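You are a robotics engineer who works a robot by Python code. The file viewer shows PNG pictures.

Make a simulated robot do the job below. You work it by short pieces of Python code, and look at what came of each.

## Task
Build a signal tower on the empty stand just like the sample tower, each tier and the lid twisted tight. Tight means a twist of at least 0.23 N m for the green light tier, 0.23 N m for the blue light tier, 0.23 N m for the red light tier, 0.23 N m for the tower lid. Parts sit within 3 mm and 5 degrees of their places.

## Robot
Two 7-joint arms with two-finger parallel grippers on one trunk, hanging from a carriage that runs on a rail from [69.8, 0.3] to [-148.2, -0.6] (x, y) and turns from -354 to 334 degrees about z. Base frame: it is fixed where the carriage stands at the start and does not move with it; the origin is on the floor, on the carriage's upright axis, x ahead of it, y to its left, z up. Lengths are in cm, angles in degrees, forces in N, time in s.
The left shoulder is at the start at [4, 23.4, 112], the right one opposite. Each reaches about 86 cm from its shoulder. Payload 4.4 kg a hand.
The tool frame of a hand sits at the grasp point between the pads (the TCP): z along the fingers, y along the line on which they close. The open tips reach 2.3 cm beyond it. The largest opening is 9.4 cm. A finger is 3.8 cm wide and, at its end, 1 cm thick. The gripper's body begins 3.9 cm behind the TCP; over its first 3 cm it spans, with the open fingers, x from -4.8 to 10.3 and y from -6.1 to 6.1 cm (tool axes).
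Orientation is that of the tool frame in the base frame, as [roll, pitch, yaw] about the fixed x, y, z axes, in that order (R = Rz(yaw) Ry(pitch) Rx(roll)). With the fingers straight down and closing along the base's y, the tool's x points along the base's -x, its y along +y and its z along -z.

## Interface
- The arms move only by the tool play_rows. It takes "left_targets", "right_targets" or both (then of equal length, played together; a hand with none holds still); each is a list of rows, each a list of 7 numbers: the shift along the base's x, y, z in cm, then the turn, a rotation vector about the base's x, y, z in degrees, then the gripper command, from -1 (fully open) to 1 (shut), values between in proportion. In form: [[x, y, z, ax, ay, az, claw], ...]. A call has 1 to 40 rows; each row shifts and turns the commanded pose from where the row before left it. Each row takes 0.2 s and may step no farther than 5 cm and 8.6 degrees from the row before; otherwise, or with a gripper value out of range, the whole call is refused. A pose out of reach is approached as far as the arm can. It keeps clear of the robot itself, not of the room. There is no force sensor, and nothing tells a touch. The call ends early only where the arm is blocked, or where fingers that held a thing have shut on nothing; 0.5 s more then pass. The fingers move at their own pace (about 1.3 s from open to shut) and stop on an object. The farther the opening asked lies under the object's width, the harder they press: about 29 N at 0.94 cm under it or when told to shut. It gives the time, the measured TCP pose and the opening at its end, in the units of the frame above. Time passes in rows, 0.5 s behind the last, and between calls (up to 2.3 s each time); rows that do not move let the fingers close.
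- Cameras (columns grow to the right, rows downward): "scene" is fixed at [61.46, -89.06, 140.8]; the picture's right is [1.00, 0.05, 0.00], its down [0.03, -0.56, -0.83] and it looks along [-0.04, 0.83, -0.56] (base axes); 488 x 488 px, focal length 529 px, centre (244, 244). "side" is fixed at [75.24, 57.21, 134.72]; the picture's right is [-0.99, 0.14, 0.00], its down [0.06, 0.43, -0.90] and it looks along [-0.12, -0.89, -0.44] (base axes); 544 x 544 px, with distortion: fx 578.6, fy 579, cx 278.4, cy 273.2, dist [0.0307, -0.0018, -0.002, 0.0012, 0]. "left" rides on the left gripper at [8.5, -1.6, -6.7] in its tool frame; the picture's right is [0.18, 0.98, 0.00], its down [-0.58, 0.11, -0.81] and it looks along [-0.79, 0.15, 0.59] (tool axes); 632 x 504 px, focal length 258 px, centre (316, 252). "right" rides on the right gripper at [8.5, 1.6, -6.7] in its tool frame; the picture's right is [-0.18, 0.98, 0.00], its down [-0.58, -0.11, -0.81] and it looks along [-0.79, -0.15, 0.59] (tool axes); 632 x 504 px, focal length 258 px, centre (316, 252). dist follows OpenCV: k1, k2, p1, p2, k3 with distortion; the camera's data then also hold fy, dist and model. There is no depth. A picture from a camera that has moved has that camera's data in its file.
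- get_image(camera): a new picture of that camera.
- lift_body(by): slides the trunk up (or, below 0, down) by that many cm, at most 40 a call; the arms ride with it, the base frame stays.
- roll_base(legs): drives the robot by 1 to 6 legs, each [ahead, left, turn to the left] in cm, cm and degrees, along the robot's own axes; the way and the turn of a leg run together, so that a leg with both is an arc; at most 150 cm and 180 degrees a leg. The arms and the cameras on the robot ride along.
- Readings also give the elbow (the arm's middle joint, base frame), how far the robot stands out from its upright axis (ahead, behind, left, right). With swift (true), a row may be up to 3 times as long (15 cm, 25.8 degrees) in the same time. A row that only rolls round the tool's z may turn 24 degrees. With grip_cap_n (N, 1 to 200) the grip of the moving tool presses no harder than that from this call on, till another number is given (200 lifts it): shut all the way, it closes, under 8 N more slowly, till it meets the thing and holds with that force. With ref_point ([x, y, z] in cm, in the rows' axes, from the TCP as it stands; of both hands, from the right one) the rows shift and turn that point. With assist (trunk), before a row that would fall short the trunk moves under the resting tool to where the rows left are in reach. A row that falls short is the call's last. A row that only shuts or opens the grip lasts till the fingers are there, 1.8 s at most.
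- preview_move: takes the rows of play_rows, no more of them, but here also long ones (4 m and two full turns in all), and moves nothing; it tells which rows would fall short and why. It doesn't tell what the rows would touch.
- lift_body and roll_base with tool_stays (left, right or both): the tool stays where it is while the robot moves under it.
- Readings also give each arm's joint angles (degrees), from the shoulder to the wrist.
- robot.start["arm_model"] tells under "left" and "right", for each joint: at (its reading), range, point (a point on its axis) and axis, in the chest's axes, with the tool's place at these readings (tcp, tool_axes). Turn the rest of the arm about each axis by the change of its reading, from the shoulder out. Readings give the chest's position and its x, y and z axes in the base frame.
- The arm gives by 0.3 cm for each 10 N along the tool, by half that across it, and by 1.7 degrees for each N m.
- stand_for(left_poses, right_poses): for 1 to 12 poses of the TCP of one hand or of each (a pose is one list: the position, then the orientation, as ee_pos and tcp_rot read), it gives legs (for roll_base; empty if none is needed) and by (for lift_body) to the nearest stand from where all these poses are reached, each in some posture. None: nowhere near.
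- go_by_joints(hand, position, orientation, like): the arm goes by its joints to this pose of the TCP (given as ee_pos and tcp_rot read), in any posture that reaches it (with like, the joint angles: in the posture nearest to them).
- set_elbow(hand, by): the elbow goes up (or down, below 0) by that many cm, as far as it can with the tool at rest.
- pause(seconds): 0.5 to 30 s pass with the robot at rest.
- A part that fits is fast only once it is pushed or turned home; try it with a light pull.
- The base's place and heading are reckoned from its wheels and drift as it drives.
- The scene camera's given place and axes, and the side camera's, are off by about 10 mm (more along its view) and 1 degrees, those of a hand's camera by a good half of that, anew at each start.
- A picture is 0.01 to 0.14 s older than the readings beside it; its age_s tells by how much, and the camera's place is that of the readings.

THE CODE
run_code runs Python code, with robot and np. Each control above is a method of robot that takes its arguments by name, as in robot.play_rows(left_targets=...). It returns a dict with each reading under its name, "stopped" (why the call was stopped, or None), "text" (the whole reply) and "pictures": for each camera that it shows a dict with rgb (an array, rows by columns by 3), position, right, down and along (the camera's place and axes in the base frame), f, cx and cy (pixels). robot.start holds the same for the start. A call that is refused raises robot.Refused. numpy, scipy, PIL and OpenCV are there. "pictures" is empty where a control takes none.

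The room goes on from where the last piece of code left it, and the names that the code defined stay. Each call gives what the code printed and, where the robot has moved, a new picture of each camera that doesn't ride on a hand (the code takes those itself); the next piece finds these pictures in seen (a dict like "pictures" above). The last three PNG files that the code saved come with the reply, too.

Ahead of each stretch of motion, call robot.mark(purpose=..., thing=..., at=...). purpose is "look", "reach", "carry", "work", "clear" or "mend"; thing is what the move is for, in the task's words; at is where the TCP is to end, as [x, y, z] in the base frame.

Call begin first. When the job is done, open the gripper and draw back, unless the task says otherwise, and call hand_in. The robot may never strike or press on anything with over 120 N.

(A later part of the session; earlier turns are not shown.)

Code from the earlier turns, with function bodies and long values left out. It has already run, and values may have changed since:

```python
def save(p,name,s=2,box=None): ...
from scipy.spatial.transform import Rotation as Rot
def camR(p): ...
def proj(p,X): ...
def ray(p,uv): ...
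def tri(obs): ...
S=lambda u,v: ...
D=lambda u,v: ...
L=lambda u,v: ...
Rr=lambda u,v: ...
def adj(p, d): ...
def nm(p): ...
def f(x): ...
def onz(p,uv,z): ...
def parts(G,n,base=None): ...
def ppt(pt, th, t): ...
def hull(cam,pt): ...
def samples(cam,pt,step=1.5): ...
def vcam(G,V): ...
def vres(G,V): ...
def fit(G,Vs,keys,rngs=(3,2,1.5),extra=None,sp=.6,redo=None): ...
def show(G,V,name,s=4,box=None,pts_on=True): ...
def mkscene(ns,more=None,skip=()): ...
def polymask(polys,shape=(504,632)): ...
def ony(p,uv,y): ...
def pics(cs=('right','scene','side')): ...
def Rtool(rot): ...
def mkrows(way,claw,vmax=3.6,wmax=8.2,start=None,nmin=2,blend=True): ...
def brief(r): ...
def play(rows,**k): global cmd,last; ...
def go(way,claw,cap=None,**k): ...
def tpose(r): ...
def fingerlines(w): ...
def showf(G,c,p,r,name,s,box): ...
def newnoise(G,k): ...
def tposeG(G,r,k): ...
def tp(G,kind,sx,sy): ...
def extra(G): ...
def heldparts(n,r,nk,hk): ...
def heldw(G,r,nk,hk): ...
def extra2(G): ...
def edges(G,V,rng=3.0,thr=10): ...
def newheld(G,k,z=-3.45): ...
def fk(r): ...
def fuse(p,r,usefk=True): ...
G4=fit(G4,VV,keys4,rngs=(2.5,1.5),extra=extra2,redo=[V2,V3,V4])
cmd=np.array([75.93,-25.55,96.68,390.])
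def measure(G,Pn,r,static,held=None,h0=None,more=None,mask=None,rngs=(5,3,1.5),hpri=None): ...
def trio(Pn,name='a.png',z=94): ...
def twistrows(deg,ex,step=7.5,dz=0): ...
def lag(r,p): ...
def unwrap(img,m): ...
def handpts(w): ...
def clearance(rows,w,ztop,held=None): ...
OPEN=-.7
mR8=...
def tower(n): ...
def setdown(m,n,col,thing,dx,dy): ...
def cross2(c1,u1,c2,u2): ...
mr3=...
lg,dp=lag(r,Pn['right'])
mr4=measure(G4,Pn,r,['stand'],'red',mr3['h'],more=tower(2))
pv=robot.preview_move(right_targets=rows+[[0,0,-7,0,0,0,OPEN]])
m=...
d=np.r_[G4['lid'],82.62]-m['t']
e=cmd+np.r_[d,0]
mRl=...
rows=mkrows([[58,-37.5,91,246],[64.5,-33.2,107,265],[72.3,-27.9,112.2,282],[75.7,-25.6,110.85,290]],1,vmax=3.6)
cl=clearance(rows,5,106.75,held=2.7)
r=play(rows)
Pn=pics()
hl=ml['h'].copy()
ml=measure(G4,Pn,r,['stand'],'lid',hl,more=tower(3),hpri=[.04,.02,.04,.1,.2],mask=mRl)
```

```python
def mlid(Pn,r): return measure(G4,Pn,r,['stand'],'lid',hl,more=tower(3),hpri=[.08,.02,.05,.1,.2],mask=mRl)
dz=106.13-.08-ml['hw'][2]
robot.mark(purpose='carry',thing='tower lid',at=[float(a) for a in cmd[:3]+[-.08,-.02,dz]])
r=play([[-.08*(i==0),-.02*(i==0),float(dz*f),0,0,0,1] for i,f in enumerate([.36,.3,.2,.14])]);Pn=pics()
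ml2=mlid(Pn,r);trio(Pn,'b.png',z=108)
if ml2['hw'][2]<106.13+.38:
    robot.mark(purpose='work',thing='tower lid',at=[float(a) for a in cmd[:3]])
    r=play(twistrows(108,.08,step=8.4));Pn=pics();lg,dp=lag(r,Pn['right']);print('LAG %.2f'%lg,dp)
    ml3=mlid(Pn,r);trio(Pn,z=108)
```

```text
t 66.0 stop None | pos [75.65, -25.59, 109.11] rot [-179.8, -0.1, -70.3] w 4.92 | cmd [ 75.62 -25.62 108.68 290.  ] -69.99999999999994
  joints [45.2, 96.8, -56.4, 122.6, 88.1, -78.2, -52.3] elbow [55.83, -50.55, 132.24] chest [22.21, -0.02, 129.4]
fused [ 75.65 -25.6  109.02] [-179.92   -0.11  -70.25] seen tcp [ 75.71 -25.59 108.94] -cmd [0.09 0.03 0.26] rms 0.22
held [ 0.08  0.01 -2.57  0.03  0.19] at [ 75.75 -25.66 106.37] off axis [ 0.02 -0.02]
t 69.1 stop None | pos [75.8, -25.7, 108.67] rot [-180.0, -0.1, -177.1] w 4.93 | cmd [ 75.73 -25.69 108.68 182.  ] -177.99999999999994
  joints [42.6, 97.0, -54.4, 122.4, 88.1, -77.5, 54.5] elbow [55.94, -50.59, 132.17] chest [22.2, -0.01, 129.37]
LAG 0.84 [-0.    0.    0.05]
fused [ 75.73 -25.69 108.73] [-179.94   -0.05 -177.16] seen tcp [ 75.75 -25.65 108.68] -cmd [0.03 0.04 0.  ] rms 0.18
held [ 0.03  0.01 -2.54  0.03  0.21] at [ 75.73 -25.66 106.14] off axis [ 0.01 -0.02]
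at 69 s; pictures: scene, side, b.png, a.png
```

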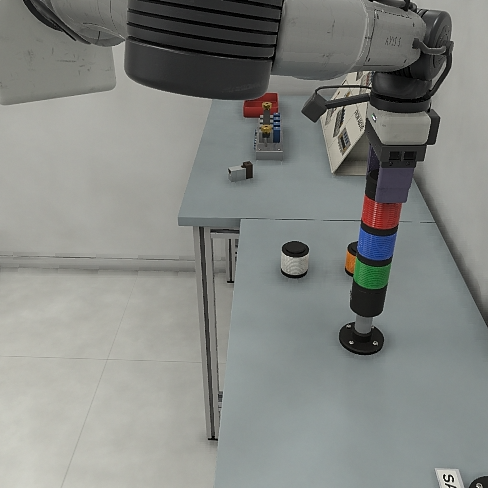

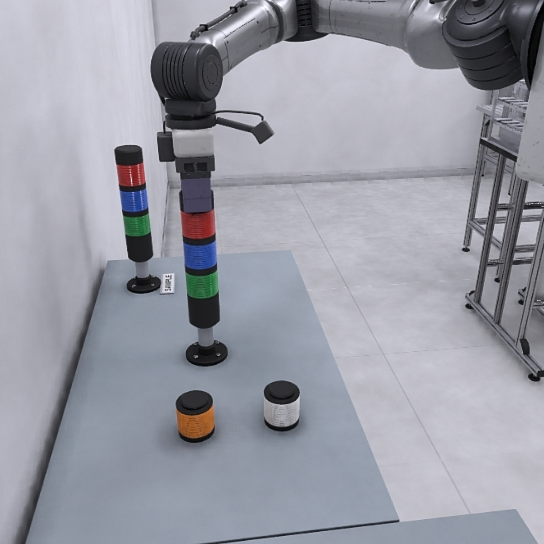

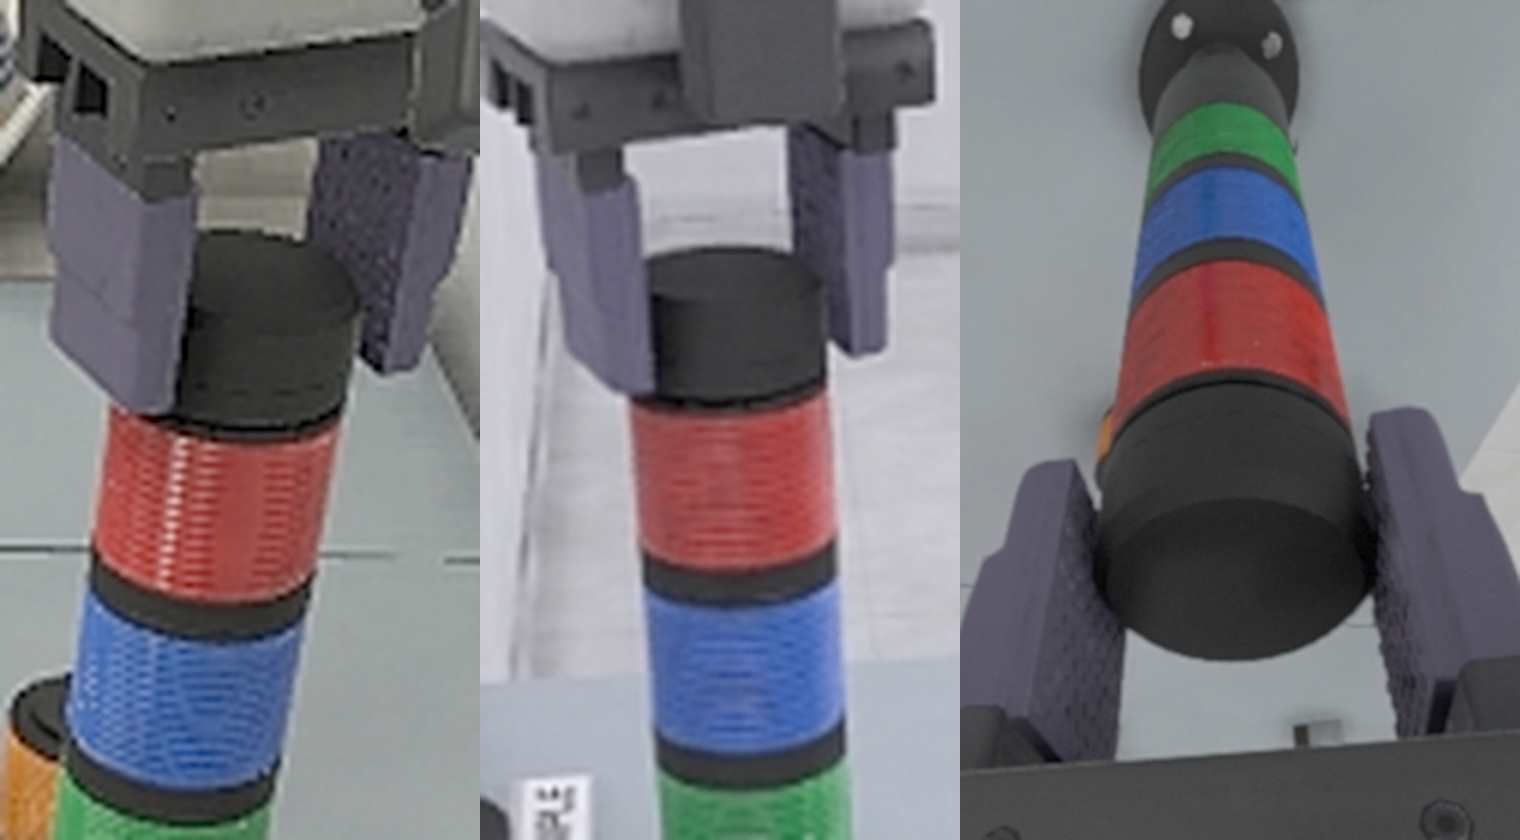

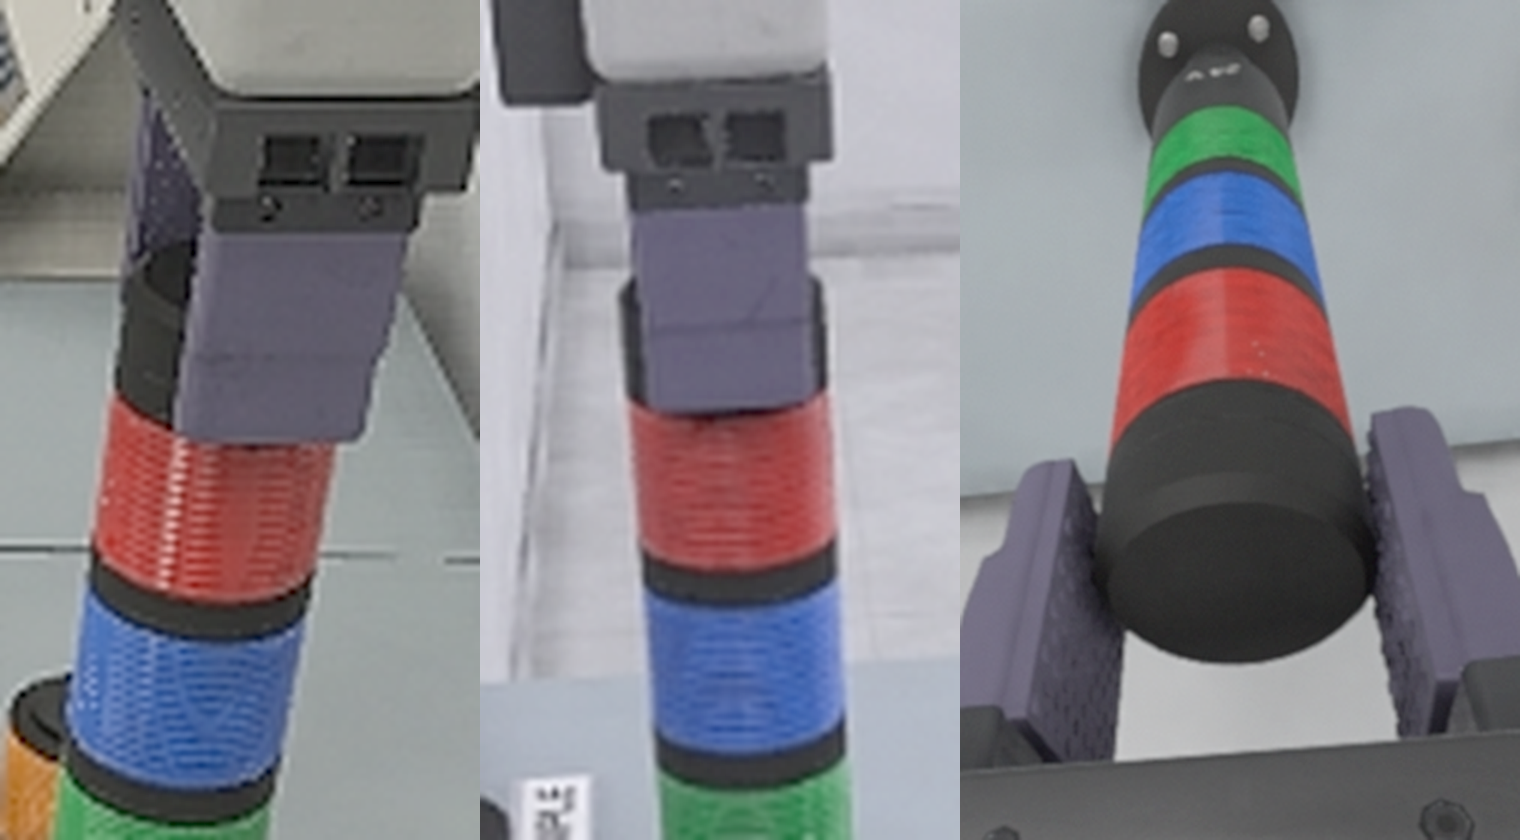

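```python
robot.mark(purpose='work',thing='tower lid',at=[float(a) for a in cmd[:3]+[0,0,.34]])
r=play([[0,0,.17,0,0,0,1],[0,0,.17,0,0,0,1]]);Pn=pics(('right',));lg,dp=lag(r,Pn['right']);print('LAG %.2f'%lg,dp)
ml4=mlid(Pn,r)
assert ml4['hw'][2]<106.25
rows=mkrows([[75.5,-25.6,113,182],[69.5,-21,120,182]],-1,vmax=3.4)
cl=clearance(rows,8,108.5);pv=robot.preview_move(right_targets=rows);print(pv['text'])
if cl.min()>1 and 'every row' in pv['text']:
    robot.mark(purpose='clear',thing='tower lid',at=[69.5,-21,120])
    r=play([[0,0,0,0,0,0,OPEN]]+rows);Pn=pics()
    # measure each part of the finished tower on its own in both fixed cameras
    GF={k:v.copy() for k,v in G4.items()};cols=['green','blue','red','lid']
    for c in cols: GF['f'+c]=np.zeros(3)
    def fin(G):
        o=[]
        for k,c in enumerate(cols):
            for pt in parts(G,c,base=np.r_[G['stand'],G['zs'][0]+5.0*k]+G['f'+c]):
                pt['o']='stand'
                if pt['r']>2:o.append(pt)
        return o
    VF=[dict(cam=c,p=Pn[c],scene=mkscene(['stand','white','orange'],fin)) for c in('scene','side')]
    GF=fit(GF,VF,['f'+c for c in cols]+['white','orange'],rngs=(2,1.5));print(G4['white'],G4['orange'])
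    show(GF,VF[1],'a.png',5,(100,135,260,375),pts_on=False)
```

```text
t 69.7 stop None | pos [75.8, -25.7, 108.68] rot [-179.9, 0.0, -177.8] w 4.91 | cmd [ 75.73 -25.69 109.02 182.  ] -177.99999999999994
  joints [42.7, 97.0, -54.4, 122.3, 88.2, -77.6, 55.1] elbow [55.94, -50.59, 132.17] chest [22.17, 0.01, 129.36]
LAG 0.12 [ 0.04 -0.01 -0.3 ]
fused [ 75.76 -25.7  108.72] [-179.92   -0.06 -177.88] seen tcp [ 75.75 -25.64 108.69] -cmd [ 0.02  0.05 -0.33] rms 0.18
held [ 0.03  0.01 -2.54  0.03  0.21] at [ 75.73 -25.65 106.15] off axis [ 0.   -0.01]
tower clearance [1.45 1.46 2.06 4.24 6.24 7.85 8.84 9.33] xmax 81.2
every row is in reach
t 72.4 stop None | pos [69.53, -20.95, 120.13] rot [-179.8, 0.1, -178.1] w 9.38 | cmd [ 69.5 -21.  120.  182. ] -178.0
  joints [55.4, 95.0, -43.3, 134.7, 100.4, -96.6, 69.6] elbow [56.39, -50.85, 131.81] chest [21.97, 0.03, 129.53]
fgreen [-0.   -0.    0.06] +- [0.01 0.02 0.01]
fblue [-0.    0.    0.06] +- [0.01 0.02 0.01]
fred [-0.01  0.    0.07] +- [0.01 0.02 0.01]
flid [-0.02 -0.06  0.21] +- [0.01 0.04 0.02]
white [65.61 -7.7 ] +- [0.01 0.01]
orange [77.63 -7.13] +- [0.01 0.01]
rms [('scene', 545, 0.2), ('side', 738, 0.17)]
[65.61 -7.69] [77.62 -7.12]
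at 72 s; pictures: scene, side, a.png
```

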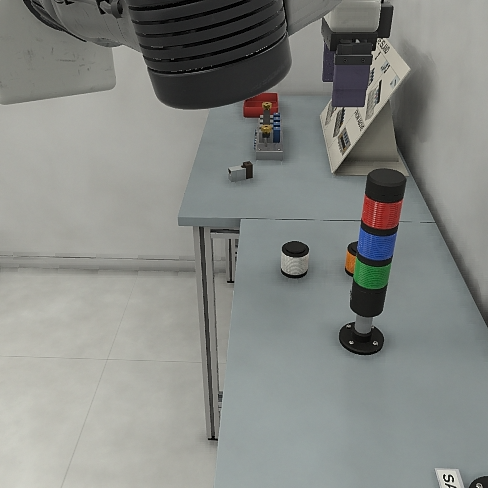

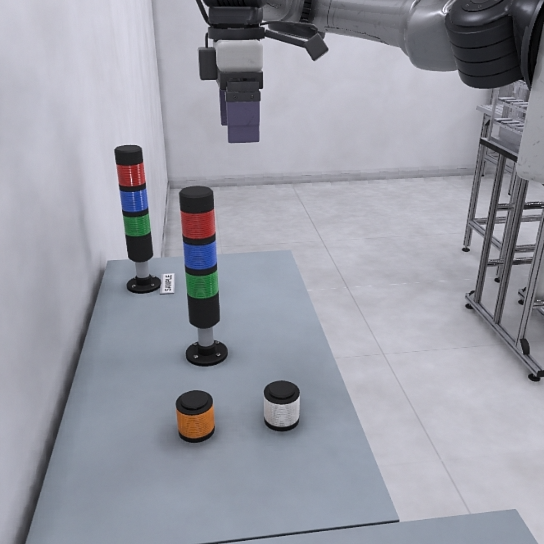

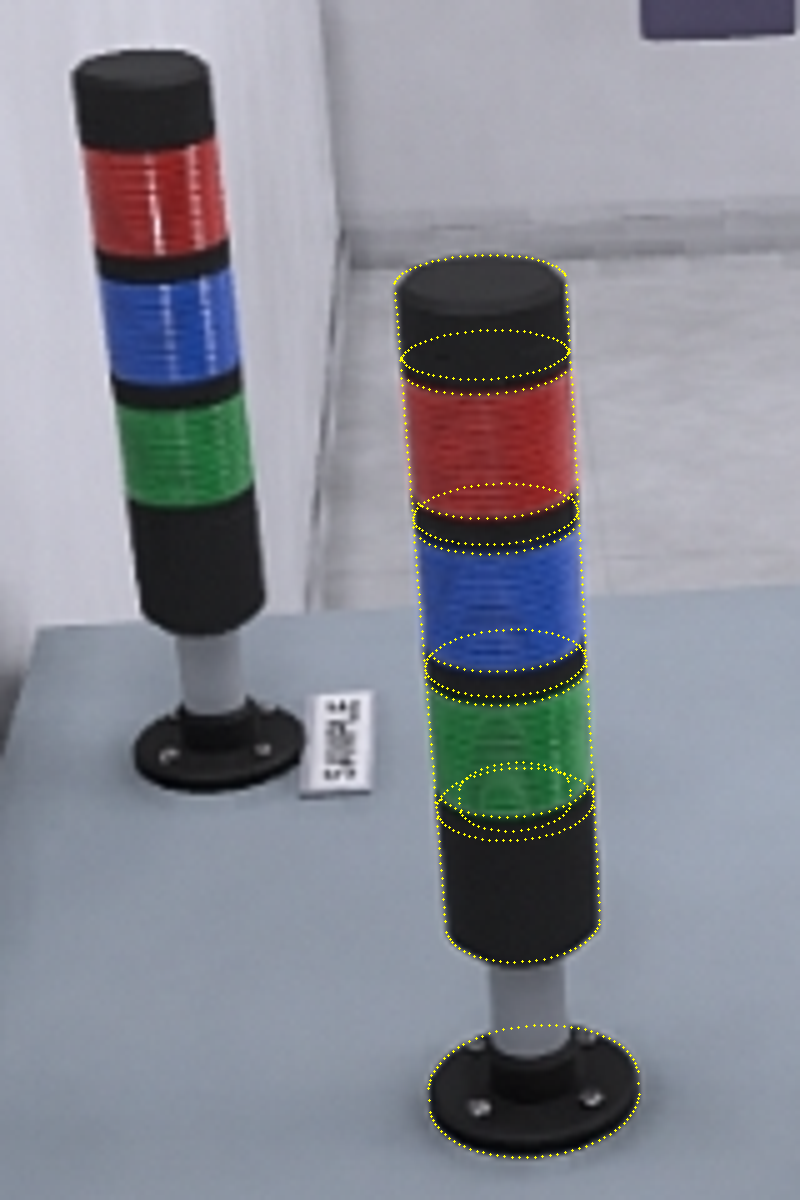

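```python
ims=[]
for mm in(ml,ml2,ml3,ml4):
    a=mm['V']['p']['rgb'][140:275,265:395].astype(float).mean(2);ims.append(a)
for i in range(3):
    a,b=[x[95:132,35:100].astype(np.float32) for x in ims[i:i+2]]
    def edge(x):
        p=x[:,22:42].mean(1);h=(p[:12].mean()+p[-3:].mean())/2;k=np.argmax(p>h);return k-1+(h-p[k-1])/(p[k]-p[k-1])
    print('lid rim shift in grip, px: %.2f'%(edge(b)-edge(a)))
for mm in(ml3,ml4): print('yaw seen',Rot.from_matrix(mm['R']).as_euler('xyz',degrees=True)[2],mm['V']['p']['age_s'])
save(np.clip(np.hstack(ims)*4.5,0,255).astype(np.uint8),'a.png',3.5)
```

```text
lid rim shift in grip, px: -0.11
lid rim shift in grip, px: 1.13
lid rim shift in grip, px: -0.00
yaw seen -177.15820007168472 0.113
yaw seen -177.87543443190563 0.097
at 72 s; pictures: a.png
```

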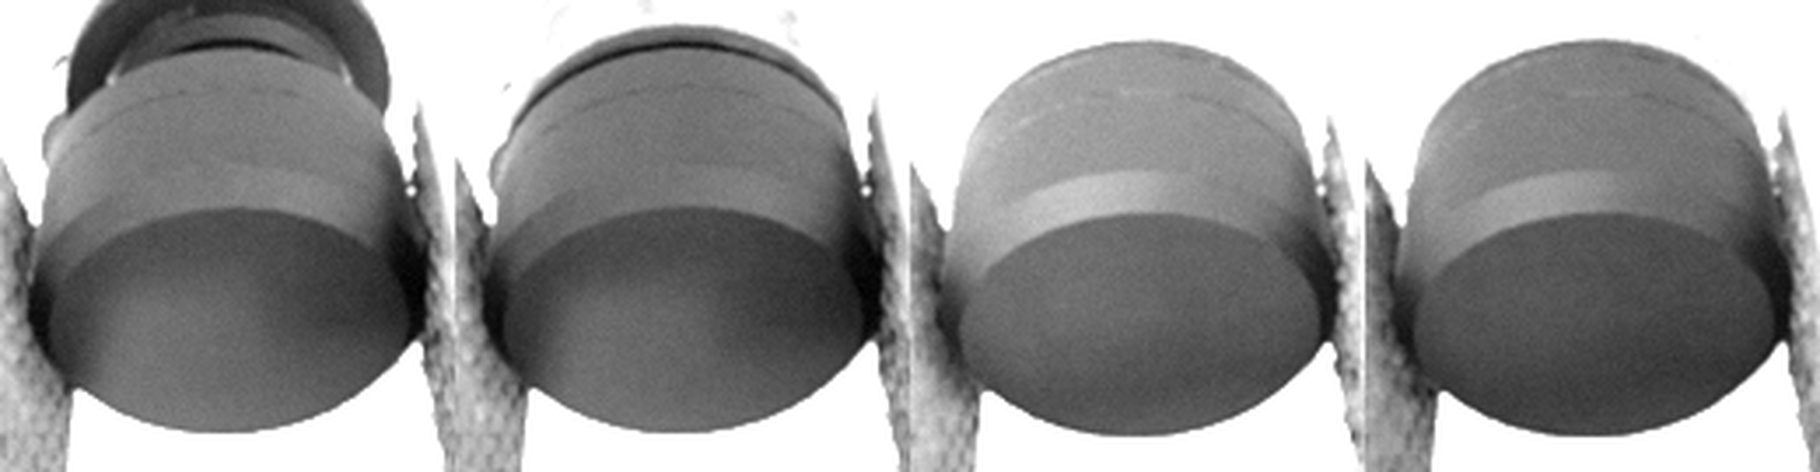

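Request:
hand_in()

```text
Handed in.
```

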